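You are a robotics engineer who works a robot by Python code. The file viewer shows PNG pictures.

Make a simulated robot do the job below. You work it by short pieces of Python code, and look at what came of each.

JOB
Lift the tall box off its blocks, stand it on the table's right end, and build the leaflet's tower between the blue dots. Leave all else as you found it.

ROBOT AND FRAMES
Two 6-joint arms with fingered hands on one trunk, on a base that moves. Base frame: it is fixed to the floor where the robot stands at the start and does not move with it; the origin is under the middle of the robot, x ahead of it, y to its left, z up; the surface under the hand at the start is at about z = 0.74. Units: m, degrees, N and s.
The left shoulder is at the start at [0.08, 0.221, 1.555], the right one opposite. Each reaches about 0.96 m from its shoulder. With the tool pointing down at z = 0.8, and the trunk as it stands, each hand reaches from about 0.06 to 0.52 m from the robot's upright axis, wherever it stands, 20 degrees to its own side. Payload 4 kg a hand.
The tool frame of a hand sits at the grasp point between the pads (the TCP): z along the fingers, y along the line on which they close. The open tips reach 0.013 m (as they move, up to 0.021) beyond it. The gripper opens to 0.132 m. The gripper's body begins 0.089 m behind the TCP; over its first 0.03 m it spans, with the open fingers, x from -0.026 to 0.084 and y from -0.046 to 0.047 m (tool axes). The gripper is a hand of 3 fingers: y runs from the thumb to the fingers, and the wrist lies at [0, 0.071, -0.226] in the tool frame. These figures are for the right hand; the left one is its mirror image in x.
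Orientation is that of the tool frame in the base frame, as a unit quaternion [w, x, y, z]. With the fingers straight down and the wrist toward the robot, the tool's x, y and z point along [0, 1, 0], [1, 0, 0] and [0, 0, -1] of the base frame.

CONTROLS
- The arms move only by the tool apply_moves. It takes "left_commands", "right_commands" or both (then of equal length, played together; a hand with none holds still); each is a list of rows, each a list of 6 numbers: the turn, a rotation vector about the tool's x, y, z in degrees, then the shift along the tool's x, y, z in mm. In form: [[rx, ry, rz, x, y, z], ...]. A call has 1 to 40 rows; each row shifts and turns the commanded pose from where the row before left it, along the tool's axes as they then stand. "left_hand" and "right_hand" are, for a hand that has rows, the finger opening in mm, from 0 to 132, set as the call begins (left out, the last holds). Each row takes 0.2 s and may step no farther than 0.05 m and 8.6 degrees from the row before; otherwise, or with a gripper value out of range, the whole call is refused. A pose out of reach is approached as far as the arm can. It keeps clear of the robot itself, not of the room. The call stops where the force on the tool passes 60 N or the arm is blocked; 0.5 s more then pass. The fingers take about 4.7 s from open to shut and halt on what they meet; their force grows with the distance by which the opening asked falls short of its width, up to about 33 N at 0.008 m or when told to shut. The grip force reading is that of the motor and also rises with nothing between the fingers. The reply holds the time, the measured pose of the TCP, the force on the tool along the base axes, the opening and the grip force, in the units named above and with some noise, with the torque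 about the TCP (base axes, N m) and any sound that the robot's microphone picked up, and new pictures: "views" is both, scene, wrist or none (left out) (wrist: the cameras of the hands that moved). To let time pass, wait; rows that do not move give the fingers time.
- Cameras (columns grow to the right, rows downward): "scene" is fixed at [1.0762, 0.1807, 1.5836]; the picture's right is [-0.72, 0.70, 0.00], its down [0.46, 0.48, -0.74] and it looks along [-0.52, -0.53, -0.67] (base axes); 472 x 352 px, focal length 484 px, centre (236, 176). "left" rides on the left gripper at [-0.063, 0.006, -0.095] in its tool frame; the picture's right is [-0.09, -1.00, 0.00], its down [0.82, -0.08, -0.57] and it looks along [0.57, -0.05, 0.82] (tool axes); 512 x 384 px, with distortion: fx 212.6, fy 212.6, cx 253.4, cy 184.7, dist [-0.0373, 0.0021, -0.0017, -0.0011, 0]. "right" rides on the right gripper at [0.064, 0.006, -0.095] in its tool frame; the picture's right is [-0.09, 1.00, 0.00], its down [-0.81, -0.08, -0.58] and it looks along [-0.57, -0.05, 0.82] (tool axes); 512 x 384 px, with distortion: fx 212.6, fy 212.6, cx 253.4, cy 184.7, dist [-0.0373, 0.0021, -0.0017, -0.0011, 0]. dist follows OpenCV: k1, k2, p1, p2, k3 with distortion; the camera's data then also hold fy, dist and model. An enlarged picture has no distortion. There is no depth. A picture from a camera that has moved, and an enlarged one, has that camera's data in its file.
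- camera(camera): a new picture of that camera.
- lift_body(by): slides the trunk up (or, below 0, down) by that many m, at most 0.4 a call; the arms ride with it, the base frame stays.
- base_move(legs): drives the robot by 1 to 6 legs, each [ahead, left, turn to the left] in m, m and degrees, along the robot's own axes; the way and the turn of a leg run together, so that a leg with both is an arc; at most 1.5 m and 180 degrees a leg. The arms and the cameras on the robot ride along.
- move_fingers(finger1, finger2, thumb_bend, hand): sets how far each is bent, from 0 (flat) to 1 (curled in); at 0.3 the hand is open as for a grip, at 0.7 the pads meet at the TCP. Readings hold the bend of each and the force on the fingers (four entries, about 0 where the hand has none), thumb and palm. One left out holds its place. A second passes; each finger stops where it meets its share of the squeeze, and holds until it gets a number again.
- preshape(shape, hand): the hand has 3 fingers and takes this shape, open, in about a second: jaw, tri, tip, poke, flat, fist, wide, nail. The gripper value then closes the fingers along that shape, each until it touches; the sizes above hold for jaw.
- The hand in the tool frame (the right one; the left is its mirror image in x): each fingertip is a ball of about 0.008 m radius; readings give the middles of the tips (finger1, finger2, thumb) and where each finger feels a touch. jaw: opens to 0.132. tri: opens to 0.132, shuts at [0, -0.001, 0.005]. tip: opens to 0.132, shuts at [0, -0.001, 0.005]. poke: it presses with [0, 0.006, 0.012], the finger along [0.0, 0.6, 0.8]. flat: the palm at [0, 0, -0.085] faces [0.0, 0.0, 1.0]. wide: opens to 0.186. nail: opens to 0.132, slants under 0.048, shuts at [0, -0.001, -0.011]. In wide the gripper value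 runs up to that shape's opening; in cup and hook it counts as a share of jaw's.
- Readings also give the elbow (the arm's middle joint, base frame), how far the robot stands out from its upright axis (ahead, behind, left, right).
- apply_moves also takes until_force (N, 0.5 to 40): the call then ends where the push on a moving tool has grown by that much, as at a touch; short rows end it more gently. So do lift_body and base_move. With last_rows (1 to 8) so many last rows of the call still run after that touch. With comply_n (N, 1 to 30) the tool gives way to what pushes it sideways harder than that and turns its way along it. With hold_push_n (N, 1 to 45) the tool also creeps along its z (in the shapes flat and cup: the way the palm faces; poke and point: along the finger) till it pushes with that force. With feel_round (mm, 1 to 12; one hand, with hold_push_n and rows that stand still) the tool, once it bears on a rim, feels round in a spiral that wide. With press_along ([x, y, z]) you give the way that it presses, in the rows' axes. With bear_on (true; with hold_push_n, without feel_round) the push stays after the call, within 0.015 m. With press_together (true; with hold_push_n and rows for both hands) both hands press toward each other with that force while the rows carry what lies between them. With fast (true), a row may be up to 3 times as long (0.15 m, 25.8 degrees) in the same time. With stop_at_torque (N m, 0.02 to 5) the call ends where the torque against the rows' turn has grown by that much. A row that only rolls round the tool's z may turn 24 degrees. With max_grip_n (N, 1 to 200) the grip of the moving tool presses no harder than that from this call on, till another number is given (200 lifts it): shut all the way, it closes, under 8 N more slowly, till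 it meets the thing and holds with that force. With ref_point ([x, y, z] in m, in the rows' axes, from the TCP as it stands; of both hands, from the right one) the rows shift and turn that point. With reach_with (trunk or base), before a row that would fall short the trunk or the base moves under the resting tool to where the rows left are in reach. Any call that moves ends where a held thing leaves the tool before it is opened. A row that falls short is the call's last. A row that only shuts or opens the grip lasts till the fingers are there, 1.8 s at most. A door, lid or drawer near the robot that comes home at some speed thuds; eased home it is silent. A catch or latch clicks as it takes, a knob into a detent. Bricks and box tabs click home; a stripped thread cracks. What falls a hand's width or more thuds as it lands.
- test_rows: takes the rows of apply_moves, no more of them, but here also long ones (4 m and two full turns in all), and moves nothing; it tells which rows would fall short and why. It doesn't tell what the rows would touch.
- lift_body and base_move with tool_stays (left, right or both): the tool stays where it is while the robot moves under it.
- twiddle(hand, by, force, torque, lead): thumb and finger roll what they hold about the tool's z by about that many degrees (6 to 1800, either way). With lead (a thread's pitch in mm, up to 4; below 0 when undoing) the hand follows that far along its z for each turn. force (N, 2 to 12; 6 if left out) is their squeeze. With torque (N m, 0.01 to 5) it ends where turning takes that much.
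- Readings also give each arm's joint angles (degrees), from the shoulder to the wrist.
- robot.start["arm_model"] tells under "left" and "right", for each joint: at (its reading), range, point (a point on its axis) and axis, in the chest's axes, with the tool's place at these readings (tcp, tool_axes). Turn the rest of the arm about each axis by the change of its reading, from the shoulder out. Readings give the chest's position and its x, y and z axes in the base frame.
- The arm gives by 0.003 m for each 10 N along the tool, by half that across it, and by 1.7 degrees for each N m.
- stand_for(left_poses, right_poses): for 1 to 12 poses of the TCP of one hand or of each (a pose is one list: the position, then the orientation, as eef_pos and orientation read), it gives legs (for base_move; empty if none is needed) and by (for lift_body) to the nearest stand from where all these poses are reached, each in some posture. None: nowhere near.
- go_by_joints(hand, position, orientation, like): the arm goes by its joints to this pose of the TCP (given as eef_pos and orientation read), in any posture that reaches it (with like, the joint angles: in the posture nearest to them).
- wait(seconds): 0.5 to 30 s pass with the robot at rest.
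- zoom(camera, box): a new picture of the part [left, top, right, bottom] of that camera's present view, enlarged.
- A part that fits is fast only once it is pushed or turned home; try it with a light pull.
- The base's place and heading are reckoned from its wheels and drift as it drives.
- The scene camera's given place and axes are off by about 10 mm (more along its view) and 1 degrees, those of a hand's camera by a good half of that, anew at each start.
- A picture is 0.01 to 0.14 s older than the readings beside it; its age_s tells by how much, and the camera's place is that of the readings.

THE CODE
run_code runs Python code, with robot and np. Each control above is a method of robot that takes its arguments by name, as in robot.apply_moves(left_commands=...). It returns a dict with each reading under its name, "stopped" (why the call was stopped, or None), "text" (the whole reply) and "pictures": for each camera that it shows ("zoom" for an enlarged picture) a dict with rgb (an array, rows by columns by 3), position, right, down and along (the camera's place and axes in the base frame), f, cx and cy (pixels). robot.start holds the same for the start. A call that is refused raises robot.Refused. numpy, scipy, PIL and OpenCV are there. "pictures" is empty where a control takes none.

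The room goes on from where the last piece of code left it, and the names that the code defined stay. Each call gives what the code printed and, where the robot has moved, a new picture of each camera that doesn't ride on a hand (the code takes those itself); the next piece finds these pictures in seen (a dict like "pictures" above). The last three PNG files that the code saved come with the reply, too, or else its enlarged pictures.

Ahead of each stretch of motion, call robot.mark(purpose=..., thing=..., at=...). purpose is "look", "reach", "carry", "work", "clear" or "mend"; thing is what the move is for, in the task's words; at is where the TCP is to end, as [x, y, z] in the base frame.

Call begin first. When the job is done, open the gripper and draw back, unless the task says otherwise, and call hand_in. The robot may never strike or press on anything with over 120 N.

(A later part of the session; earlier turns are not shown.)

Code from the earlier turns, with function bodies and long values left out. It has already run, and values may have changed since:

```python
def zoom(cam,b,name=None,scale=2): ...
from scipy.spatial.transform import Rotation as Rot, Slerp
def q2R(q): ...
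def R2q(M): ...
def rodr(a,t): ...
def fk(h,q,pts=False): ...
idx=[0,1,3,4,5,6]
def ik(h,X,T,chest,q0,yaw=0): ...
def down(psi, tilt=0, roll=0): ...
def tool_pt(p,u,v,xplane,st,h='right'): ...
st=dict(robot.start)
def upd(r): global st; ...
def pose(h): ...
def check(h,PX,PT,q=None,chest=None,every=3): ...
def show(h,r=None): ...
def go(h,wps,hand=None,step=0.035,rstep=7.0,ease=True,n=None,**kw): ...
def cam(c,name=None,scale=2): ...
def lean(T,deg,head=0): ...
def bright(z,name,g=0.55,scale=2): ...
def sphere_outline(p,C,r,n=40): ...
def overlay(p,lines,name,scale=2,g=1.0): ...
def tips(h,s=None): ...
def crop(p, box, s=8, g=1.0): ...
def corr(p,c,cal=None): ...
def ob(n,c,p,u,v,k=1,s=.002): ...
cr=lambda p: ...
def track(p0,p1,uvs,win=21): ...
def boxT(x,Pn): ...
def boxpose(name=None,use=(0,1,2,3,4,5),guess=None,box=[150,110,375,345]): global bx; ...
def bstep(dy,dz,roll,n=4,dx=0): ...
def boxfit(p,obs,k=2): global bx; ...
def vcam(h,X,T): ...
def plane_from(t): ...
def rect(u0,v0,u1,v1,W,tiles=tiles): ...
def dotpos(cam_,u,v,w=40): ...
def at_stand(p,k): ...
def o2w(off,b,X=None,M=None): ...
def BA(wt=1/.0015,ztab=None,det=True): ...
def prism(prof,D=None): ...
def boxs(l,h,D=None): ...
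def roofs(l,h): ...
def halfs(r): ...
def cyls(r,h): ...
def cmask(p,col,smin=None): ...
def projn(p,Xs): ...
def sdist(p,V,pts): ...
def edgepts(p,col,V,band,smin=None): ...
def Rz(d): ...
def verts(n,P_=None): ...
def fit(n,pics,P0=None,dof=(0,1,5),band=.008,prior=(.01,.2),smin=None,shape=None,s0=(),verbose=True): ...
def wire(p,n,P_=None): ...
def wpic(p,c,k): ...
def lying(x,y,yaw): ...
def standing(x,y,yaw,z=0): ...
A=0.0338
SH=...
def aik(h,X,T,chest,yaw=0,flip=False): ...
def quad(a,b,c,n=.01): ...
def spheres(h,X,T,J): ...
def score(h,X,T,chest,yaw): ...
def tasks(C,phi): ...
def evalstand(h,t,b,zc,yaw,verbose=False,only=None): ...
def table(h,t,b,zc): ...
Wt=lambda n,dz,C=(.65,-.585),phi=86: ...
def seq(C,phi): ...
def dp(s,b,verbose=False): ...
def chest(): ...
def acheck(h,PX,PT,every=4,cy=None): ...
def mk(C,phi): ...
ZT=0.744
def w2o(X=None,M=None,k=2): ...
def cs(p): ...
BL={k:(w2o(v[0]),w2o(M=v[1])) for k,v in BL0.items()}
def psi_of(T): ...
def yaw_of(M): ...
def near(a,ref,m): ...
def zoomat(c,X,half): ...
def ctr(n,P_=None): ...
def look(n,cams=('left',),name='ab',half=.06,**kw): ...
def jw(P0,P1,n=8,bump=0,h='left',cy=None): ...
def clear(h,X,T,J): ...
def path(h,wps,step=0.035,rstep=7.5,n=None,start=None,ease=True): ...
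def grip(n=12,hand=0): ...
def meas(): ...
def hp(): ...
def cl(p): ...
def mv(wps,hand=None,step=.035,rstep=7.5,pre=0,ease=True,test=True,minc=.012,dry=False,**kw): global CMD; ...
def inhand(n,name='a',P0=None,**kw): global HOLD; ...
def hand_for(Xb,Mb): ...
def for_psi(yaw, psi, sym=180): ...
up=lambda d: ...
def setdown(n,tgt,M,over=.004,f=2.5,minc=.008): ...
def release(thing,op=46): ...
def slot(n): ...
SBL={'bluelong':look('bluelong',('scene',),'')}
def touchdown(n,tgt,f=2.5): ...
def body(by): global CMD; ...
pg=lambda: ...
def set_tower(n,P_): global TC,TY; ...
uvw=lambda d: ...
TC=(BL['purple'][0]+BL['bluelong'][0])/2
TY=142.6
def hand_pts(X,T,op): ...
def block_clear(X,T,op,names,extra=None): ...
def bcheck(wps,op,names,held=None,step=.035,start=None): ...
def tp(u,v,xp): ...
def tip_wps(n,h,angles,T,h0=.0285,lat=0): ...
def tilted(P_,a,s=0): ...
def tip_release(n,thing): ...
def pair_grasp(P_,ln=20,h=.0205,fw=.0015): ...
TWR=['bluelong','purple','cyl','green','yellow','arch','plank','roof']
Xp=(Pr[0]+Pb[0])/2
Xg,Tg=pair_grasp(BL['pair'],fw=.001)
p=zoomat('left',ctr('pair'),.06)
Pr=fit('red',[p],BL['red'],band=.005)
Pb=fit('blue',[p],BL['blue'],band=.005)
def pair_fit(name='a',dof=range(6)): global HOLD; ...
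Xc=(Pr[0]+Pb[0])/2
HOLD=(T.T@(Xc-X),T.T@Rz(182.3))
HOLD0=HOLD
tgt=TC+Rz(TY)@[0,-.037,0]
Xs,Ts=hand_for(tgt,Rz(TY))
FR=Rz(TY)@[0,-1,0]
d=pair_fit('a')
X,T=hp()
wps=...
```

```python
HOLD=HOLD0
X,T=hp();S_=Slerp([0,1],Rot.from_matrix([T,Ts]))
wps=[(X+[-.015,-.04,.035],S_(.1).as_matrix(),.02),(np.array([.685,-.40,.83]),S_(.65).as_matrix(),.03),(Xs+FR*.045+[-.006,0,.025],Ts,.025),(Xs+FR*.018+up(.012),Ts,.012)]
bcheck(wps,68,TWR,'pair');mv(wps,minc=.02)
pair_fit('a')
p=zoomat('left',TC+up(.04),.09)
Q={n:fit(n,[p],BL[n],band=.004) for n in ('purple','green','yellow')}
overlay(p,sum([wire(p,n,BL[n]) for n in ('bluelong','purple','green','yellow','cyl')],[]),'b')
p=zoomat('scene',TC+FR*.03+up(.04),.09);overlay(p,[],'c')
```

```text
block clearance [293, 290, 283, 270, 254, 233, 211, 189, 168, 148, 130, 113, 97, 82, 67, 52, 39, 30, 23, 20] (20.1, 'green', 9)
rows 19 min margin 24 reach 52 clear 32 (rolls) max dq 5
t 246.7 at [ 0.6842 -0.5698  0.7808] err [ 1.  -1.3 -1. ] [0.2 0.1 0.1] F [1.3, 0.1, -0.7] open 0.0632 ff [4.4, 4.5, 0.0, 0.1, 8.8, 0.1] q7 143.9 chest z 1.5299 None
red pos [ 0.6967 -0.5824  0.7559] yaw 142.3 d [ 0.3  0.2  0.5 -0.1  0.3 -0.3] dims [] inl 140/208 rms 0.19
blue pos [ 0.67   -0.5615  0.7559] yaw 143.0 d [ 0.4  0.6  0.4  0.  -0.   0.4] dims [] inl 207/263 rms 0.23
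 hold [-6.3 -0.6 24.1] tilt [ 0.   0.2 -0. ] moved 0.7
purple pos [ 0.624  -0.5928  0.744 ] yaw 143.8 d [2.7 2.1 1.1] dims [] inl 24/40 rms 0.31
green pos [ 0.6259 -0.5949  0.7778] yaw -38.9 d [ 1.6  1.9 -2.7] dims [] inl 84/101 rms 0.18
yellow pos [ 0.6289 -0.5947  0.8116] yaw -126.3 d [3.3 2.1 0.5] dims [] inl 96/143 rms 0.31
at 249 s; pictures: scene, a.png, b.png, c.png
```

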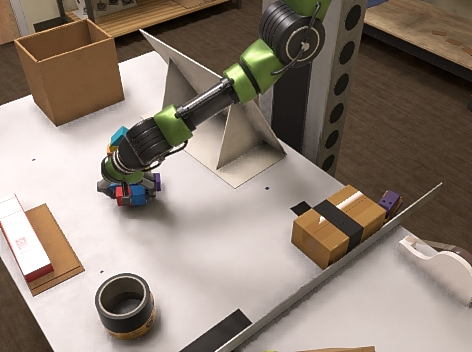

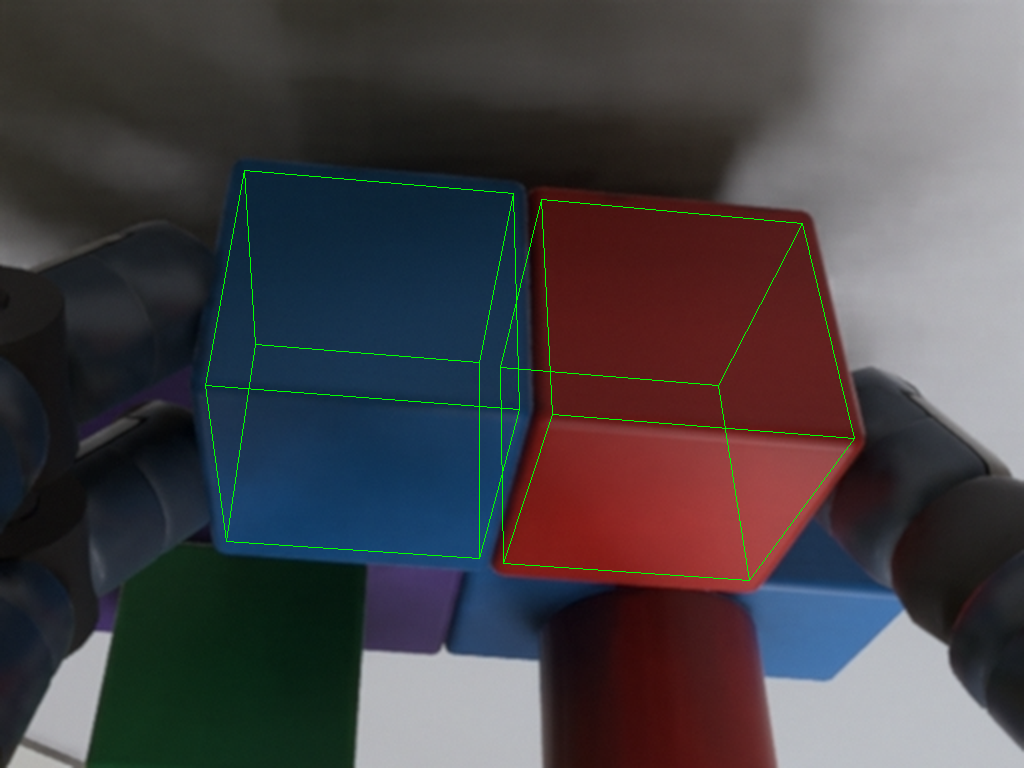

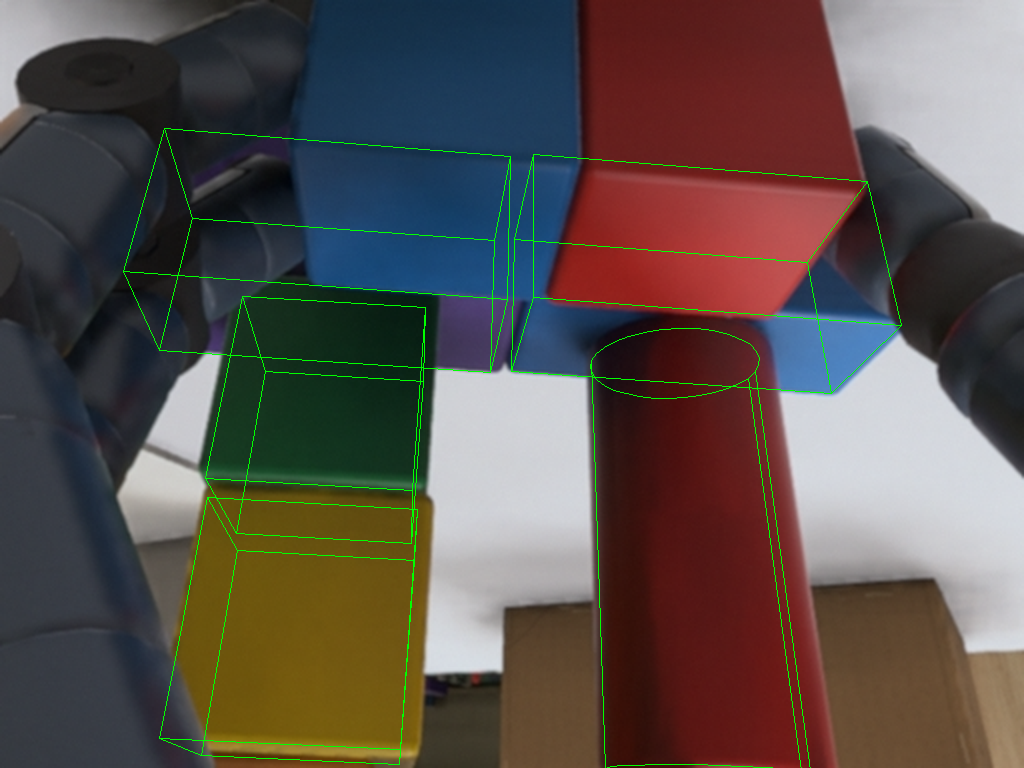

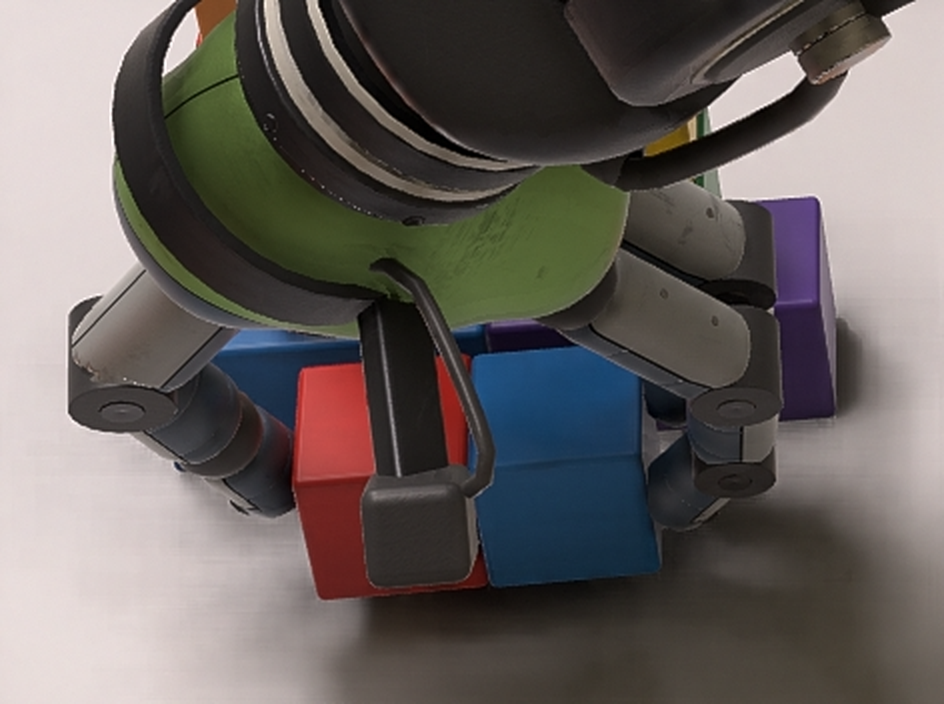

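```python
print({k:(uvw(v[0]-TC),round(yaw_of(v[1]),1)) for k,v in SBL.items()})
print({k:(uvw(v[0]-TC)) for k,v in Q.items()})
p=zoomat('scene',TC+FR*.03+up(.02),.08)
Sp=fit('purple',[p],SBL['purple'],band=.004,prior=(.003,.003));Sb=fit('blue',[p],BL['blue'],band=.005,prior=(.004,.02));Sr=fit('red',[p],BL['red'],band=.005,prior=(.004,.02))
print(uvw(Sp[0]-TC),uvw(Sb[0]-TC),uvw(Sr[0]-TC),uvw(BL['pair'][0]-TC),uvw(meas()[0]-hp()[0]))
overlay(p,wire(p,'purple',Sp)+wire(p,'blue',Sb)+wire(p,'red',Sr),'a')
p=zoomat('left',TC+up(.04),.09)
Hb=fit('bluelong',[p],BL['bluelong'],band=.004,prior=(.003,.003));Hc=fit('cyl',[p],BL['cyl'],band=.004,dof=(0,1));print(uvw(Hb[0]-TC),uvw(Hc[0]-TC))
overlay(p,wire(p,'bluelong',Hb)+wire(p,'cyl',Hc)+sum([wire(p,n,Q[n]) for n in Q],[]),'b')
```

```text
{'bluelong': (array([-32.9,  -0.7,   0. ]), np.float64(-37.9)), 'purple': (array([34.3,  0.3,  0. ]), np.float64(142.5)), 'green': (array([32.1, -1.4, 33.8]), np.float64(-36.8)), 'cyl': (array([-29.3,   0.6,  33.8]), np.float64(-37.4)), 'arch': (array([  0.9,   2.2, 101.4]), np.float64(142.1)), 'plank': (array([  0.8,   0.1, 136.2]), np.float64(-38.3))}
{'purple': array([33.7, -2.7,  0. ]), 'green': array([31. , -2.2, 33.8]), 'yellow': array([28.7, -4.1, 67.6])}
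purple pos [ 0.6216 -0.5943  0.744 ] yaw 142.5 d [-0.2  0.4 -0. ] dims [] inl 38/66 rms 0.23
blue pos [ 0.6677 -0.563   0.7559] yaw 143.1 d [-2.2 -1.5  0. ] dims [] inl 58/118 rms 0.26
red pos [ 0.6957 -0.5847  0.7559] yaw 142.3 d [-0.9 -2.3  0. ] dims [] inl 63/143 rms 0.28
[34.7  0.   0. ] [ 17.1 -52.9  11.9] [-18.3 -52.6  11.9] [ -0.7 -55.3  11.9] [-0.6  0.2 -0.6]
bluelong pos [ 0.6771 -0.6355  0.744 ] yaw -37.7 d [ 0.1  0.5 -0. ] dims [] inl 2/18 rms 0.35
cyl pos [ 0.6751 -0.6325  0.7778] yaw -37.4 d [2.  2.1] dims [] inl 126/153 rms 0.39
[-34.4  -1.    0. ] [-31.   -2.2  33.8]
at 252 s; pictures: a.png, b.png
```

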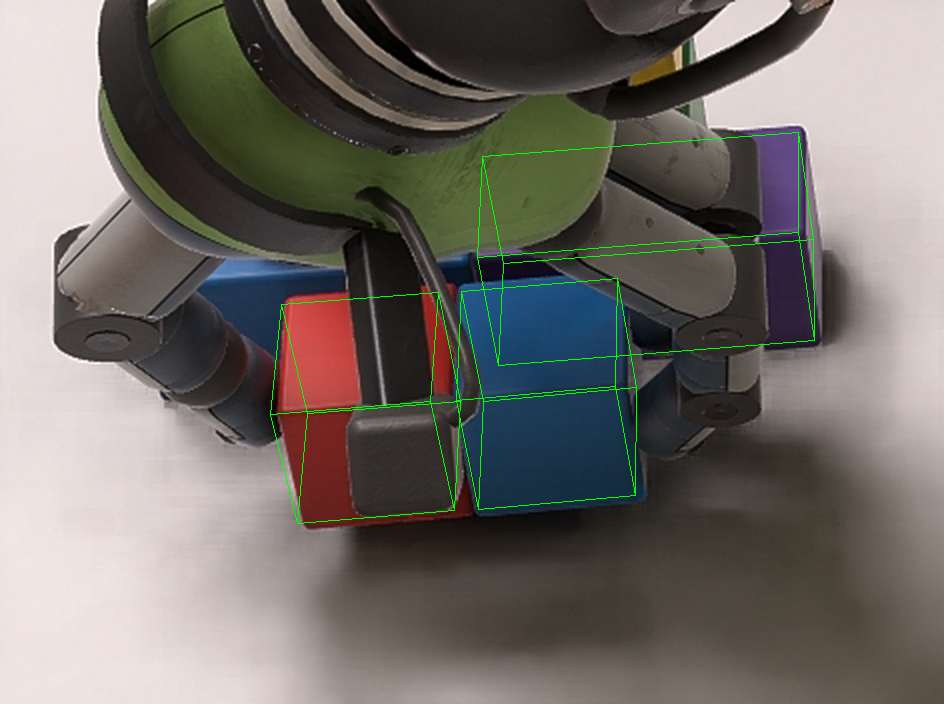

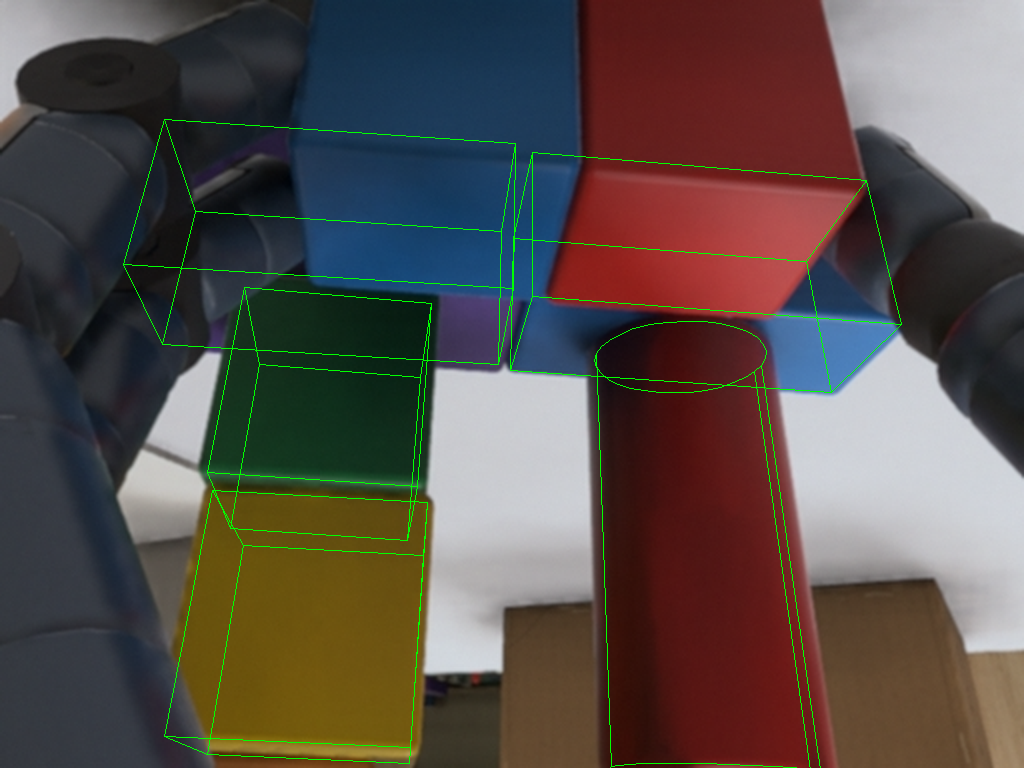

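```python
X,T=hp();Xt=X+Rz(TY)@[.0008,.0152,0];zc=ZT-(T@HOLD[0])[2]
robot.mark(purpose='carry',thing='red cube and blue cube',at=[Xt[0],Xt[1],zc])
mv([(np.r_[(X*.3+Xt*.7)[:2],zc+.0055],T,.005),(np.r_[Xt[:2],zc+.0035],T,.003)])
touchdown('pair',np.r_[0,0,ZT],f=2.5)
p=zoomat('scene',TC+FR*.03+up(.02),.08);overlay(p,[],'a')
p=zoomat('left',TC+FR*.02+up(.034),.06);overlay(p,[],'b')
```

```text
rows 7 min margin 29 reach 46 clear 50 (stand) max dq 1
t 253.6 at [ 0.6744 -0.5814  0.7723] err [ 1.8 -1.5  1.3] [0.1 0.1 0.1] F [-1.1, -0.2, 0.0] open 0.0632 ff [4.5, 4.4, 0.1, 0.1, 8.9, 0.0] q7 144.2 chest z 1.5299 None
t 255.6 at [ 0.6744 -0.5814  0.768 ] err [ 2.2 -1.1  5.1] [0.1 0.1 0.1] F [-0.6, -0.3, 0.5] open 0.0632 ff [4.8, 4.7, 0.0, 0.0, 9.2, 0.1] q7 142.7 chest z 1.5299 stopped in row 6 (left hand): the force on the tool changed by as much as was asked; the commanded pose now lies on the row's line, as far along as the tool got
block z err mm -0.9
at 257 s; pictures: scene, a.png, b.png
```

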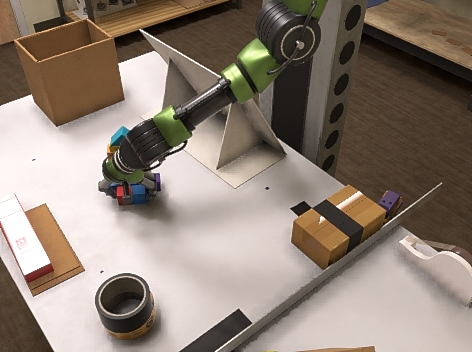

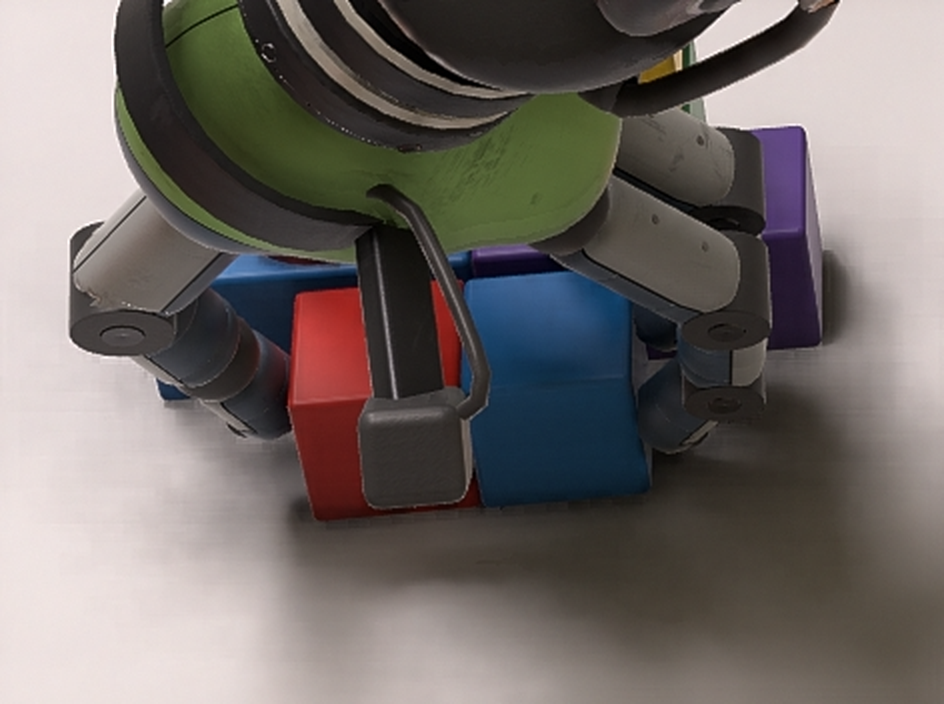

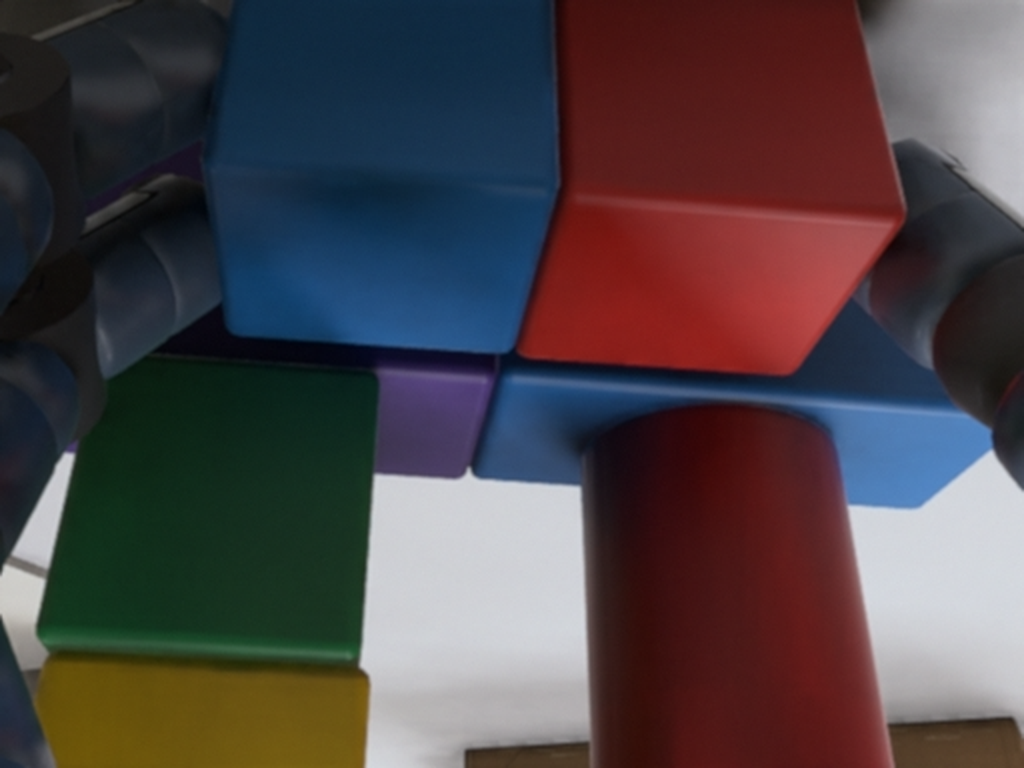

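```python
P0=BL['pair']
p=zoomat('scene',TC+FR*.03+up(.02),.08)
Sp=fit('purple',[p],SBL['purple'],band=.004,prior=(.003,.003))
Sb=fit('blue',[p],(P0[0]+P0[1]@[A/2,.002,0],P0[1]),band=.004,prior=(.004,.01));Sr=fit('red',[p],(P0[0]+P0[1]@[-A/2,.002,0],P0[1]),band=.004,prior=(.004,.01))
print(uvw(Sp[0]-TC),uvw(Sb[0]-TC),uvw(Sr[0]-TC))
overlay(p,wire(p,'purple',Sp)+wire(p,'blue',Sb)+wire(p,'red',Sr),'a')
import glob,os;print(sorted(glob.glob('*.png'))[:60])
```

```text
purple pos [ 0.6216 -0.5943  0.744 ] yaw 142.5 d [-0.2  0.4 -0. ] dims [] inl 35/66 rms 0.18
blue pos [ 0.6591 -0.5743  0.744 ] yaw 142.7 d [0.3 0.6 0. ] dims [] inl 53/93 rms 0.22
red pos [ 0.6859 -0.5949  0.744 ] yaw 142.7 d [0.2 0.4 0. ] dims [] inl 64/125 rms 0.27
[34.7  0.   0. ] [ 17.1 -38.7   0. ] [-16.7 -38.5   0. ]
['a.png', 'b.png', 'box.png', 'c.png', 'left.png', 'near.png', 'right.png', 'rightend.png', 'scene.png']
at 259 s; pictures: a.png
```

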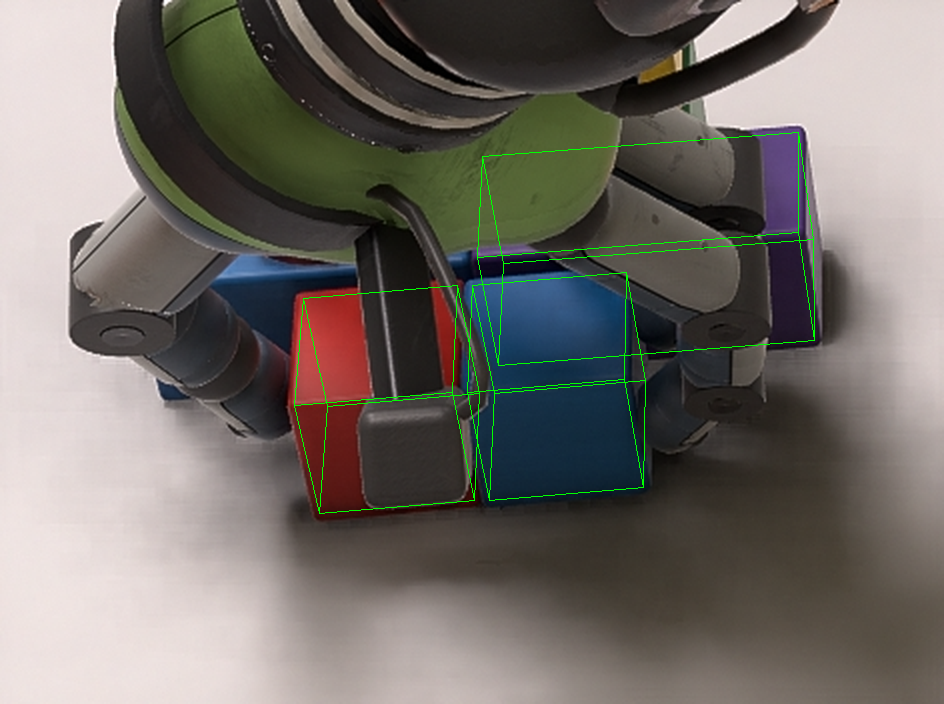

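```python
X,T=hp();mv([(X+Rz(TY)@[.0003,.0016,.0002],T)],step=.001,ease=False)
release('red cube and blue cube',78)
p=zoomat('scene',TC+FR*.03+up(.02),.08)
Sp=fit('purple',[p],SBL['purple'],band=.004,prior=(.003,.003))
Sb=fit('blue',[p],Sb,band=.004,prior=(.004,.01));Sr=fit('red',[p],Sr,band=.004,prior=(.004,.01))
print(uvw(Sp[0]-TC),uvw(Sb[0]-TC),uvw(Sr[0]-TC));SBL['red']=Sr;SBL['blue']=Sb;BL['red']=(Sr[0]+FR*.002,Sr[1]);BL['blue']=(Sb[0]+FR*.002,Sb[1])
overlay(p,wire(p,'purple',Sp)+wire(p,'blue',Sb)+wire(p,'red',Sr),'a')
print(SH['half'].min(0),SH['half'].max(0),BL['half'])
```

```text
rows 2 min margin 30 reach 43 clear 49 (stand) max dq 0
t 261.5 at [ 0.6732 -0.5824  0.7682] err [ 1.7 -0.4 -0.3] [0.1 0.1 0.1] F [-0.8, 0.5, -1.3] open 0.0632 ff [4.6, 4.6, 0.1, 0.0, 9.3, 0.0] q7 142.9 chest z 1.5299 None
t 262.8 open 0.0766 [0.0, 0.0, 0.0, 0.0, 0.0, 0.1] None
purple pos [ 0.6214 -0.5945  0.744 ] yaw 142.5 d [-0.3  0.3 -0. ] dims [] inl 36/71 rms 0.21
blue pos [ 0.6575 -0.5751  0.744 ] yaw 142.7 d [-1.6 -0.8  0. ] dims [] inl 48/99 rms 0.27
red pos [ 0.6842 -0.5958  0.744 ] yaw 142.8 d [-1.6 -0.8  0.1] dims [] inl 69/133 rms 0.22
[34.7  0.2  0. ] [ 17.9 -37.1   0. ] [-15.9 -36.9   0. ]
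[-0.0225 -0.0154  0.0015] [0.0225 0.0154 0.0225] (array([0.368 , 0.2317, 0.7609]), array([[ 0.6133, -0.    , -0.7899],
       [ 0.7899,  0.    ,  0.6133],
       [ 0.    , -1.    ,  0.    ]]))
at 263 s; pictures: scene, a.png
```

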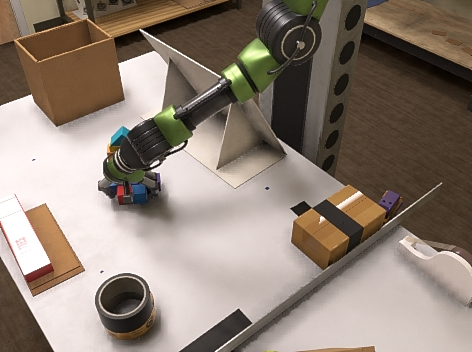

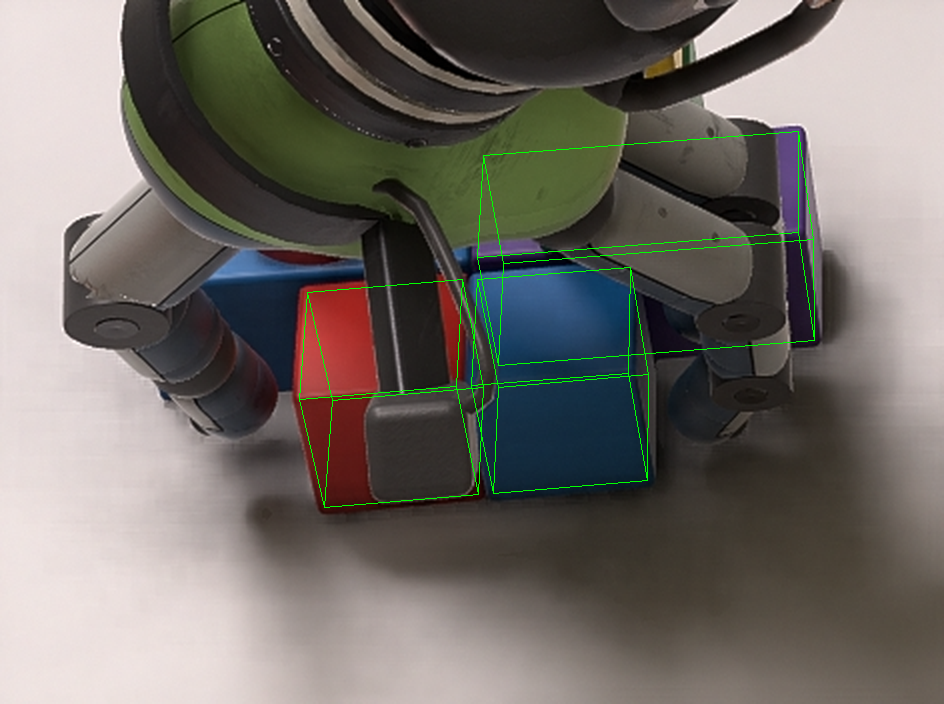

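```python
c0,cy=chest()
def cz(z): return (np.r_[c0[:2],z],cy)
def half_lying_grasp(P_,pre=10,h=.027):
    X0,M0=P_;n=-M0[:,2];hd=np.degrees(np.arctan2(n[1],n[0]))
    T=lean(down(hd),pre,hd);F=X0+n*.007;F[2]=ZT+h   # finger tip centre
    return F-T@[0,.019,.005],T
def sc(X,T,z): 
    s=score('left',X,T,*cz(z));return 's %.1f q %s mg %.0f rs %.0f c %.0f %s'%(s[0],s[1][idx].round(0),s[2],s[3]*1000,s[4]*1000,s[5])
for pre in (10,15,20):
    Xg,Tg=half_lying_grasp(BL['half'],pre)
    print('pre',pre,Xg,'thumb z',(Xg+Tg@[0,-.019,.004])[2]-ZT)
    for z in (1.36,1.39,1.42,1.45): print('  ',z,sc(Xg,Tg,z))
def half_side_grasp(P_,ln=17,h=.0128,fw=.001):
    y=yaw_of(P_[1]);T=lean(down(y),ln,y+90);C=P_[0]+P_[1]@[0,-fw,h];return C-T[:,2]*.005,T
for ln in (12,14,17,20):
    Xs,Ts=half_side_grasp((TC+Rz(TY)@[0,-.0385,A],Rz(TY)),ln)
    print(ln,[block_clear(Xs,Ts,op,TWR) for op in (42,60)],[block_clear(Xs,Ts,op,TWR[5:]) for op in (42,60)])
    if ln==17:
        for z in (1.40,1.45,1.49,1.53): print('  ',z,sc(Xs,Ts,z))
```

```text
pre 10 [0.3581 0.2395 0.7726] thumb z 0.021386177001668893
   1.36 s 1.5 q [  81.   26.   66.  -27.  -77. -116.] mg 26 rs 77 c 44 disp
   1.39 s 1.5 q [  81.   26.   59.  -28.  -72. -113.] mg 26 rs 61 c 44 disp
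   1.42 s 1.5 q [  81.   28.   52.  -29.  -67. -110.] mg 26 rs 43 c 44 disp
   1.45 s 1.5 q [  81.   31.   42.  -30.  -61. -106.] mg 26 rs 24 c 44 disp
pre 15 [0.358  0.2395 0.7709] thumb z 0.018130802112393263
   1.36 s 1.4 q [  83.   28.   63.  -22.  -78. -118.] mg 24 rs 69 c 43 wall
   1.39 s 1.4 q [  83.   29.   56.  -23.  -72. -116.] mg 24 rs 52 c 43 wall
   1.42 s 1.4 q [  83.   30.   48.  -24.  -67. -113.] mg 24 rs 35 c 43 wall
   1.45 s 1.1 q [  83.   34.   37.  -25.  -59. -110.] mg 24 rs 16 c 43 wall
pre 20 [0.3581 0.2394 0.7692] thumb z 0.01494292717441048
   1.36 s 1.1 q [  85.   30.   59.  -17.  -78. -120.] mg 22 rs 59 c 32 wall
   1.39 s 1.1 q [  85.   31.   52.  -18.  -72. -119.] mg 22 rs 42 c 32 wall
   1.42 s 1.1 q [  85.   33.   42.  -19.  -66. -116.] mg 22 rs 25 c 32 wall
   1.45 s 0.5 q [  85.   38.   28.  -20.  -57. -113.] mg 22 rs 7 c 32 wall
12 [(3.1, 'green', 9), (3.0, 'yellow', 10)] [(3.3, 'roof', 29), (3.3, 'roof', 29)]
14 [(3.1, 'yellow', 10), (3.2, 'yellow', 10)] [(6.7, 'plank', 29), (6.7, 'plank', 29)]
17 [(3.4, 'green', 9), (3.6, 'green', 9)] [(10.5, 'arch', 13), (10.6, 'arch', 13)]
   1.4 s -0.0 q [-25.   3.  91.  24. -58. 168.] mg 4 rs 165 c -0 stand
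   1.45 s 0.2 q [-25.   4.  82.  27. -50. 164.] mg 8 rs 129 c 5 stand
   1.49 s 0.8 q [-25.   5.  73.  30. -44. 159.] mg 13 rs 99 c 23 stand
   1.53 s 1.6 q [-25.   8.  62.  35. -37. 152.] mg 20 rs 68 c 49 stand
20 [(3.6, 'green', 9), (3.8, 'green', 9)] [(12.2, 'arch', 13), (12.3, 'arch', 13)]
at 263 s; pictures: none, as the robot has not moved
```

```python
Xg,Tg=half_lying_grasp(BL['half'],15);P0=BL['half'];H0=(Tg.T@(P0[0]-Xg),Tg.T@P0[1])
def hf(P_,H): T=P_[1]@H[1].T;return P_[0]-T@H[0],T
for z in (1.43,1.53):
  for xy in ((.62,-.33),(.66,-.42),(.58,-.36)):
    for ps in (-38,-10,20,50,70,90):
        Pt=tilted(lying(*xy,ps+90),48);Xt,Tt=hf(Pt,H0)
        Xr,Tr=half_side_grasp(standing(*xy,ps+90))
        print(z,xy,ps,sc(Xt,Tt,z),'|',sc(Xr,Tr,z),block_clear(Xt,Tt,30,TWR)[0])
```

```text
1.43 (0.62, -0.33) -38 s -2.0 q [ -15.   27.   35.  -28. -131.  -26.] mg -16 rs 15 c 35 rolls | s -0.4 q [   0.    7.   75.   25. -118.   63.] mg -3 rs 106 c 63 rolls 98.4
1.43 (0.62, -0.33) -10 s -1.2 q [  -5.   40.   12.   -5. -125.   -4.] mg -10 rs -1 c 14 rolls | s 1.0 q [   6.    5.   78.   36. -107.   84.] mg 8 rs 116 c 46 rolls 140.8
1.43 (0.62, -0.33) 20 s -1.9 q [   6.   32.   26.   18. -130.   16.] mg -15 rs 6 c 14 rolls | s 1.8 q [ 12.  -1.  85.  42. -93. 103.] mg 22 rs 139 c 54 rolls 171.5
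1.43 (0.62, -0.33) 50 s -1.7 q [  17.   20.   48.   43. -129.   41.] mg -14 rs 34 c 47 rolls | s 2.5 q [ 15.  -8.  92.  43. -75. 123.] mg 40 rs 168 c 74 parcel 170.0
1.43 (0.62, -0.33) 70 s -0.9 q [  23.   11.   60.   55. -122.   55.] mg -7 rs 63 c 57 rolls | s 2.5 q [ 15. -13.  97.  39. -61. 139.] mg 33 rs 187 c 74 parcel 170.5
1.43 (0.62, -0.33) 90 s 0.5 q [  29.    2.   72.   64. -111.   65.] mg 4 rs 97 c 73 rail | s 1.3 q [ 12. -18. 100.  28. -48. 162.] mg 10 rs 203 c 74 parcel 172.1
1.43 (0.66, -0.42) -38 s -2.3 q [ -23.   42.   12.  -17. -126.  -14.] mg -11 rs -35 c 60 rolls | s 0.6 q [ -11.   16.   63.   31. -110.   72.] mg 5 rs 71 c 52 stand 52.6
1.43 (0.66, -0.42) -10 s -2.7 q [ -14.   43.   12.    5. -128.    4.] mg -13 rs -41 c 33 rolls | s 0.9 q [ -6.  12.  70.  40. -99.  92.] mg 16 rs 89 c 27 rolls 94.4
1.43 (0.66, -0.42) 20 s -1.5 q [  -4.   41.   12.   28. -122.   23.] mg -7 rs -23 c 14 rolls | s 0.5 q [ -2.   5.  78.  43. -83. 113.] mg 32 rs 117 c 14 rolls 125.7
1.43 (0.66, -0.42) 50 s -0.5 q [   5.   26.   38.   51. -119.   46.] mg -4 rs 18 c 14 rolls | s 1.5 q [ -1.  -3.  87.  40. -64. 136.] mg 36 rs 150 c 46 rolls 124.2
1.43 (0.66, -0.42) 70 s 0.5 q [  10.   14.   57.   62. -111.   61.] mg 4 rs 55 c 18 rolls | s 1.9 q [ -3.  -8.  92.  31. -51. 157.] mg 15 rs 169 c 63 stand 124.7
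1.43 (0.66, -0.42) 90 s 1.3 q [ 14.   2.  71.  70. -98.  70.] mg 17 rs 94 c 38 rolls | s -0.0 q [  -7.  -12.   96.   12.  -42. -172.] mg -0 rs 184 c 53 stand 126.4
1.43 (0.58, -0.36) -38 s -2.8 q [ -20.   20.   48.  -25. -137.  -24.] mg -22 rs 34 c 30 stand | s -0.3 q [  -4.    1.   83.   28. -117.   69.] mg -2 rs 132 c 57 stand 51.6
1.43 (0.58, -0.36) -10 s -3.0 q [  -9.   23.   42.   -1. -139.   -1.] mg -24 rs 24 c 16 rolls | s 1.2 q [   2.   -2.   86.   38. -106.   88.] mg 9 rs 144 c 72 stand 92.5
1.43 (0.58, -0.36) 20 s -2.8 q [   3.   20.   48.   25. -137.   24.] mg -22 rs 35 c 19 rolls | s 2.5 q [  8.  -8.  92.  43. -90. 106.] mg 25 rs 166 c 74 stand 125.0
1.43 (0.58, -0.36) 50 s -1.9 q [  14.   11.   61.   47. -130.   47.] mg -15 rs 65 c 64 rolls | s 2.5 q [ 11. -15.  98.  43. -71. 126.] mg 44 rs 193 c 74 parcel 123.5
1.43 (0.58, -0.36) 70 s -0.8 q [  22.    3.   71.   58. -122.   58.] mg -7 rs 93 c 83 rail | s 2.5 q [ 10. -20. 102.  38. -57. 142.] mg 30 rs 210 c 74 parcel 124.0
1.43 (0.58, -0.36) 90 s 0.6 q [  28.   -6.   81.   65. -110.   66.] mg 5 rs 124 c 65 parcel | s 0.5 q [  6. -24. 105.  25. -43. 168.] mg 4 rs 224 c 65 parcel 125.7
1.53 (0.62, -0.33) -38 s -4.0 q [ -15.   33.   12.  -24. -115.  -17.] mg -0 rs -60 c 35 rolls | s 2.0 q [  0.  16.  45.  22. -98.  54.] mg 17 rs 29 c 63 rolls 98.4
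1.53 (0.62, -0.33) -10 s -4.9 q [  -5.   35.   12.   -5. -120.   -4.] mg -5 rs -74 c 14 rolls | s 1.5 q [  6.  12.  50.  34. -90.  72.] mg 25 rs 39 c 46 rolls 140.8
1.53 (0.62, -0.33) 20 s -4.5 q [   6.   34.   12.   16. -118.   12.] mg -3 rs -68 c 14 rolls | s 1.8 q [ 12.   6.  59.  43. -78.  90.] mg 37 rs 59 c 54 rolls 171.5
1.53 (0.62, -0.33) 50 s -2.8 q [  17.   32.   12.   34. -110.   24.] mg 5 rs -42 c 47 rolls | s 2.5 q [ 15.  -2.  68.  48. -62. 109.] mg 53 rs 84 c 74 parcel 170.0
1.53 (0.62, -0.33) 70 s -1.1 q [  23.   29.   12.   46. -102.   29.] mg 10 rs -17 c 57 rolls | s 2.5 q [ 15.  -7.  73.  48. -48. 125.] mg 47 rs 101 c 74 parcel 170.5
1.53 (0.62, -0.33) 90 s 0.9 q [ 29.  15.  34.  58. -99.  42.] mg 16 rs 13 c 73 rail | s 2.5 q [ 12. -12.  78.  39. -33. 147.] mg 25 rs 115 c 74 parcel 172.1
1.53 (0.66, -0.42) -38 s -7.0 q [ -23.   37.   12.  -16. -121.  -13.] mg -6 rs -105 c 60 rolls | s -0.1 q [-11.  35.  12.  29. -82.  56.] mg 10 rs -2 c 65 rolls 52.6
1.53 (0.66, -0.42) -10 s -7.4 q [ -14.   37.   12.    5. -123.    4.] mg -8 rs -111 c 33 rolls | s 0.9 q [ -6.  22.  35.  40. -80.  77.] mg 33 rs 14 c 27 rolls 94.4
1.53 (0.66, -0.42) 20 s -6.3 q [  -4.   36.   12.   26. -117.   20.] mg -2 rs -94 c 14 rolls | s 0.5 q [ -2.  12.  50.  47. -68.  98.] mg 47 rs 40 c 14 rolls 125.7
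1.53 (0.66, -0.42) 50 s -3.8 q [   5.   33.   12.   45. -106.   31.] mg 9 rs -57 c 14 rolls | s 1.5 q [ -1.   3.  62.  49. -50. 120.] mg 52 rs 68 c 46 rolls 124.2
1.53 (0.66, -0.42) 70 s -1.6 q [ 10.  30.  12.  56. -96.  36.] mg 10 rs -24 c 18 rolls | s 2.4 q [ -3.  -2.  68.  42. -37. 142.] mg 30 rs 85 c 71 rolls 124.7
1.53 (0.66, -0.42) 90 s 0.7 q [ 14.  16.  32.  69. -89.  47.] mg 26 rs 11 c 38 rolls | s -0.9 q [ -7.  -6.  73.  19. -25. 179.] mg -7 rs 98 c 59 stand 126.4
1.53 (0.58, -0.36) -38 s -2.8 q [ -20.   32.   12.  -18. -115.  -13.] mg -0 rs -42 c 66 rolls | s 1.9 q [ -4.   8.  56.  25. -99.  59.] mg 16 rs 52 c 74 stand 51.6
1.53 (0.58, -0.36) -10 s -3.4 q [  -9.   33.   12.   -0. -118.   -0.] mg -3 rs -51 c 16 rolls | s 2.5 q [  2.   5.  60.  36. -90.  76.] mg 25 rs 63 c 74 rolls 92.5
1.53 (0.58, -0.36) 20 s -2.8 q [   3.   32.   12.   19. -115.   13.] mg 0 rs -42 c 19 rolls | s 2.5 q [  8.  -2.  68.  44. -77.  94.] mg 38 rs 83 c 74 parcel 125.0
1.53 (0.58, -0.36) 50 s -1.0 q [  14.   29.   12.   36. -107.   24.] mg 8 rs -15 c 64 rolls | s 2.5 q [ 11.  -9.  75.  48. -59. 112.] mg 56 rs 106 c 74 parcel 123.5
1.53 (0.58, -0.36) 70 s 0.7 q [  22.   17.   31.   49. -106.   36.] mg 9 rs 10 c 83 rail | s 2.5 q [ 10. -14.  79.  47. -45. 128.] mg 44 rs 120 c 74 parcel 124.0
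1.53 (0.58, -0.36) 90 s 1.8 q [  28.    4.   49.   60. -101.   47.] mg 14 rs 38 c 65 parcel | s 2.2 q [  6. -18.  83.  36. -29. 154.] mg 18 rs 132 c 65 parcel 125.7
at 263 s; pictures: none, as the robot has not moved
```

```python
X,T=hp();Xg,Tg=half_lying_grasp(BL['half'],13);DZ=.11
Pa_=(X+FR*.03+up(.022),T);Pb_=(X+FR*.085+up(.085),lean(down(135),12,232))
Pe=(Xg+up(.045+DZ),Tg)
mid=jw(Pb_,Pe,8,bump=.06)
for m in mid: print(m[0].round(3),round(psi_of(m[1])),round(np.degrees(np.arccos(-m[1][2,2]))))
wps=[(X+FR*.008+up(.003),T,.008),(*Pa_,.015),(*Pb_,.03)]+mid
mv(wps,dry=True);bcheck(wps,77,TWR+['red','blue']);bcheck(wps,77,TWR)
```

```text
[ 0.804 -0.36   0.879] 120 14
[ 0.851 -0.207  0.925] 107 36
[ 0.862 -0.07   0.971] 92 52
[0.837 0.044 0.999] 61 60
[0.775 0.134 1.   ] 14 58
[0.671 0.2   0.977] -13 46
[0.529 0.237 0.946] -27 29
[0.358 0.239 0.927] -38 13
0 [ 0.673 -0.582  0.768] [-24.  11.  52.  46. -34. 142.] mg 30 rs 43 c 49 stand
3 [ 0.685 -0.567  0.78 ] [-21.  11.  55.  44. -37. 143.] mg 29 rs 50 c 57 stand
6 [ 0.714 -0.53   0.838] [-17.   8.  70.  37. -49. 143.] mg 29 rs 91 c 76 stand
9 [ 0.762 -0.451  0.867] [-11.   9.  76.  30. -57. 129.] mg 43 rs 109 c 44 rolls
12 [ 0.805 -0.358  0.88 ] [ -3.   9.  77.  27. -59. 110.] mg 56 rs 112 c 5 rolls
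15 [ 0.839 -0.264  0.906] [  4.  11.  78.  22. -64.  91.] mg 51 rs 115 c 34 rolls
18 [ 0.856 -0.166  0.939] [ 13.  12.  80.  17. -68.  70.] mg 47 rs 122 c 59 lbox
21 [ 0.862 -0.068  0.972] [ 22.  14.  80.  12. -71.  46.] mg 44 rs 122 c -8 lbox
24 [0.843 0.028 0.998] [ 32.  16.  80.   6. -75.  18.] mg 40 rs 121 c -2 lbox
27 [0.797 0.109 1.   ] [ 42.  18.  77.   0. -77. -10.] mg 38 rs 112 c 7 lbox
30 [0.723 0.174 0.991] [ 53.  21.  74.  -5. -78. -38.] mg 37 rs 103 c 52 lbox
33 [0.631 0.215 0.968] [ 62.  23.  71. -11. -78. -63.] mg 37 rs 92 c 83 wall
36 [0.532 0.237 0.947] [ 70.  24.  67. -16. -76. -85.] mg 37 rs 82 c 63 wall
39 [0.429 0.239 0.933] [  78.   26.   64.  -20.  -77. -104.] mg 29 rs 72 c 51 wall
42 [0.358 0.239 0.927] [  83.   27.   61.  -24.  -75. -116.] mg 24 rs 64 c 46 wall
rows 42 min margin 24 reach 43 clear -12 (lbox) max dq 10
block clearance [3, 4, 4, 4, 5, 25, 49, 65, 90, 120, 143, 170, 182, 198, 217, 240, 254, 273, 291, 306, 312, 315, 326, 343, 358, 372, 387, 397, 404, 414, 420, 422, 422, 445, 464, 463, 480, 503, 509, 496, 481, 485, 491] (3.1, 'green', 9)
block clearance [3, 6, 11, 23, 33, 52, 72, 91, 113, 134, 153, 171, 188, 206, 224, 241, 258, 274, 291, 308, 326, 342, 361, 378, 391, 406, 419, 429, 436, 445, 450, 452, 452, 454, 464, 463, 480, 503, 509, 496, 481, 485, 491] (3.1, 'green', 9)
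at 263 s; pictures: scene
```

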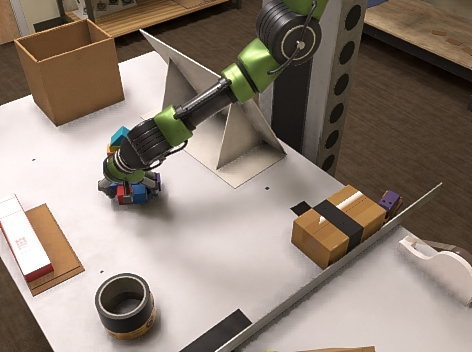

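```python
mid=[(np.array([.68,-.34,.895]),lean(down(100),6,0)),(np.array([.575,-.13,.915]),lean(down(55),22,30)),(np.array([.48,.08,.925]),lean(down(3),16,25)),Pe]
wps=[(X+FR*.008+up(.003),T,.008),(*Pa_,.015),(X+FR*.07+up(.075)+[-.01,.015,0],Pb_[1],.03)]+mid
mv(wps,dry=True);bcheck(wps,77,TWR+['red','blue']);bcheck(wps,60,TWR+['red','blue'])
```

```text
0 [ 0.673 -0.582  0.768] [-24.  11.  52.  46. -34. 142.] mg 30 rs 43 c 49 stand
3 [ 0.685 -0.567  0.78 ] [-21.  11.  55.  45. -37. 142.] mg 30 rs 49 c 57 stand
6 [ 0.705 -0.524  0.834] [-17.   6.  72.  37. -49. 142.] mg 30 rs 95 c 72 stand
9 [ 0.699 -0.439  0.873] [ -7.  -0.  87.  39. -66. 118.] mg 49 rs 147 c 82 rolls
12 [ 0.68  -0.341  0.895] [  7.  -5.  96.  41. -84.  89.] mg 31 rs 183 c 93 rolls
15 [ 0.642 -0.248  0.906] [  20.   -8.  102.   33. -102.   62.] mg 13 rs 208 c 134 rolls
18 [ 0.59  -0.16   0.913] [  34.  -11.  106.   20. -112.   29.] mg 3 rs 229 c 101 parcel
21 [ 0.549 -0.07   0.919] [  48.   -6.  103.    2. -118.   -8.] mg -3 rs 216 c 81 parcel
24 [0.511 0.019 0.923] [  57.    1.   97.  -16. -113.  -42.] mg 2 rs 187 c 117 lbox
27 [0.465 0.105 0.925] [  66.    8.   88.  -26. -100.  -71.] mg 15 rs 152 c 77 disp
30 [0.404 0.187 0.926] [ 77.  19.  74. -26. -86. -99.] mg 29 rs 103 c 72 disp
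33 [0.358 0.239 0.927] [  83.   27.   61.  -24.  -75. -116.] mg 24 rs 64 c 46 wall
rows 33 min margin -3 reach 43 clear 46 (wall) max dq 13
left hand would fall short: row 21, 22 (row 21: joint 5 at its end (1 is at the shoulder); short by 0.031 m and 7.0 degrees; another posture of the arm reaches the last pose; with reach_with the robot looks for a place from which the rows are in reach)
left fingertips at the last pose, as now bent (base frame): [[0.387, 0.202, 0.93], [0.401, 0.221, 0.93], [0.321, 0.268, 0.909]]
block clearance [3, 4, 4, 4, 4, 22, 44, 60, 74, 87, 105, 122, 136, 148, 157, 161, 196, 216, 226, 244, 271, 288, 302, 327, 352, 371, 391, 416, 441, 448, 453, 465, 482, 491] (3.1, 'green', 9)
block clearance [-5, -5, -5, -4, 4, 22, 44, 60, 73, 90, 108, 126, 140, 151, 157, 164, 197, 218, 228, 244, 272, 293, 302, 327, 354, 374, 393, 412, 437, 448, 453, 470, 487, 495] (-4.8, 'red', 18)
at 263 s; pictures: scene
```

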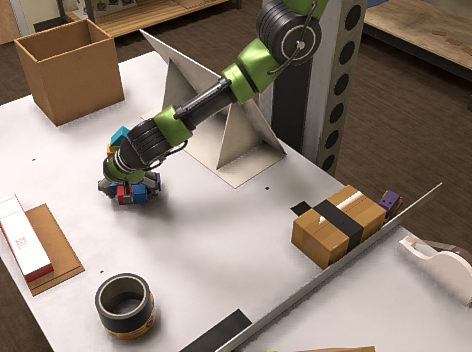

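```python
mid=[(np.array([.685,-.34,.885]),lean(down(100),10,5)),(np.array([.60,-.12,.895]),lean(down(53),32,38)),(np.array([.50,.08,.91]),lean(down(3),24,42)),Pe]
wps=[(X+FR*.008+up(.003),T,.008),(*Pa_,.015),(X+FR*.07+up(.075)+[-.01,.015,0],Pb_[1],.03)]+mid
mv(wps,dry=True);bcheck(wps,77,TWR+['red','blue'])
for z in (1.53,1.49,1.45,1.42): print(sc(Xg+up(.045+z-1.42),Tg,z))
```

```text
0 [ 0.673 -0.582  0.768] [-24.  11.  52.  46. -34. 142.] mg 30 rs 43 c 49 stand
3 [ 0.685 -0.568  0.78 ] [-21.  11.  55.  45. -37. 142.] mg 30 rs 49 c 57 stand
6 [ 0.704 -0.525  0.833] [-17.   6.  72.  37. -49. 142.] mg 30 rs 95 c 72 stand
9 [ 0.701 -0.443  0.868] [ -8.  -0.  86.  39. -63. 118.] mg 52 rs 145 c 81 rolls
12 [ 0.686 -0.346  0.884] [  6.  -6.  95.  41. -79.  87.] mg 36 rs 180 c 83 rolls
15 [ 0.66  -0.256  0.89 ] [ 16.  -8.  99.  31. -93.  63.] mg 22 rs 197 c 109 rolls
18 [ 0.622 -0.168  0.893] [ 28. -11. 103.  18. -99.  34.] mg 16 rs 215 c 86 rail
21 [ 0.583 -0.08   0.897] [  41.  -10.  103.    3. -102.    2.] mg 13 rs 213 c 71 parcel
24 [0.542 0.006 0.904] [  51.   -4.   98.  -13. -103.  -29.] mg 12 rs 191 c 91 lbox
27 [0.494 0.089 0.911] [ 61.   2.  92. -26. -94. -56.] mg 21 rs 168 c 92 disp
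30 [0.431 0.167 0.918] [ 73.  13.  80. -26. -86. -89.] mg 29 rs 122 c 70 disp
33 [0.367 0.232 0.926] [  82.   25.   64.  -24.  -76. -113.] mg 25 rs 71 c 55 wall
34 [0.358 0.239 0.927] [  83.   27.   61.  -24.  -75. -116.] mg 24 rs 64 c 46 wall
rows 34 min margin 11 reach 43 clear 46 (wall) max dq 11
block clearance [3, 4, 4, 4, 4, 21, 44, 58, 70, 85, 103, 119, 135, 143, 152, 164, 175, 204, 225, 236, 241, 266, 289, 300, 313, 334, 357, 382, 417, 433, 450, 456, 463, 482, 491] (3.1, 'green', 9)
s 1.5 q [  83.   27.   61.  -24.  -75. -116.] mg 24 rs 64 c 46 wall
s 1.5 q [  83.   27.   61.  -24.  -75. -116.] mg 24 rs 64 c 46 wall
s 1.5 q [  83.   27.   61.  -24.  -75. -116.] mg 24 rs 64 c 46 wall
s 1.6 q [  83.   27.   61.  -24.  -75. -116.] mg 24 rs 64 c 47 wall
at 263 s; pictures: scene
```

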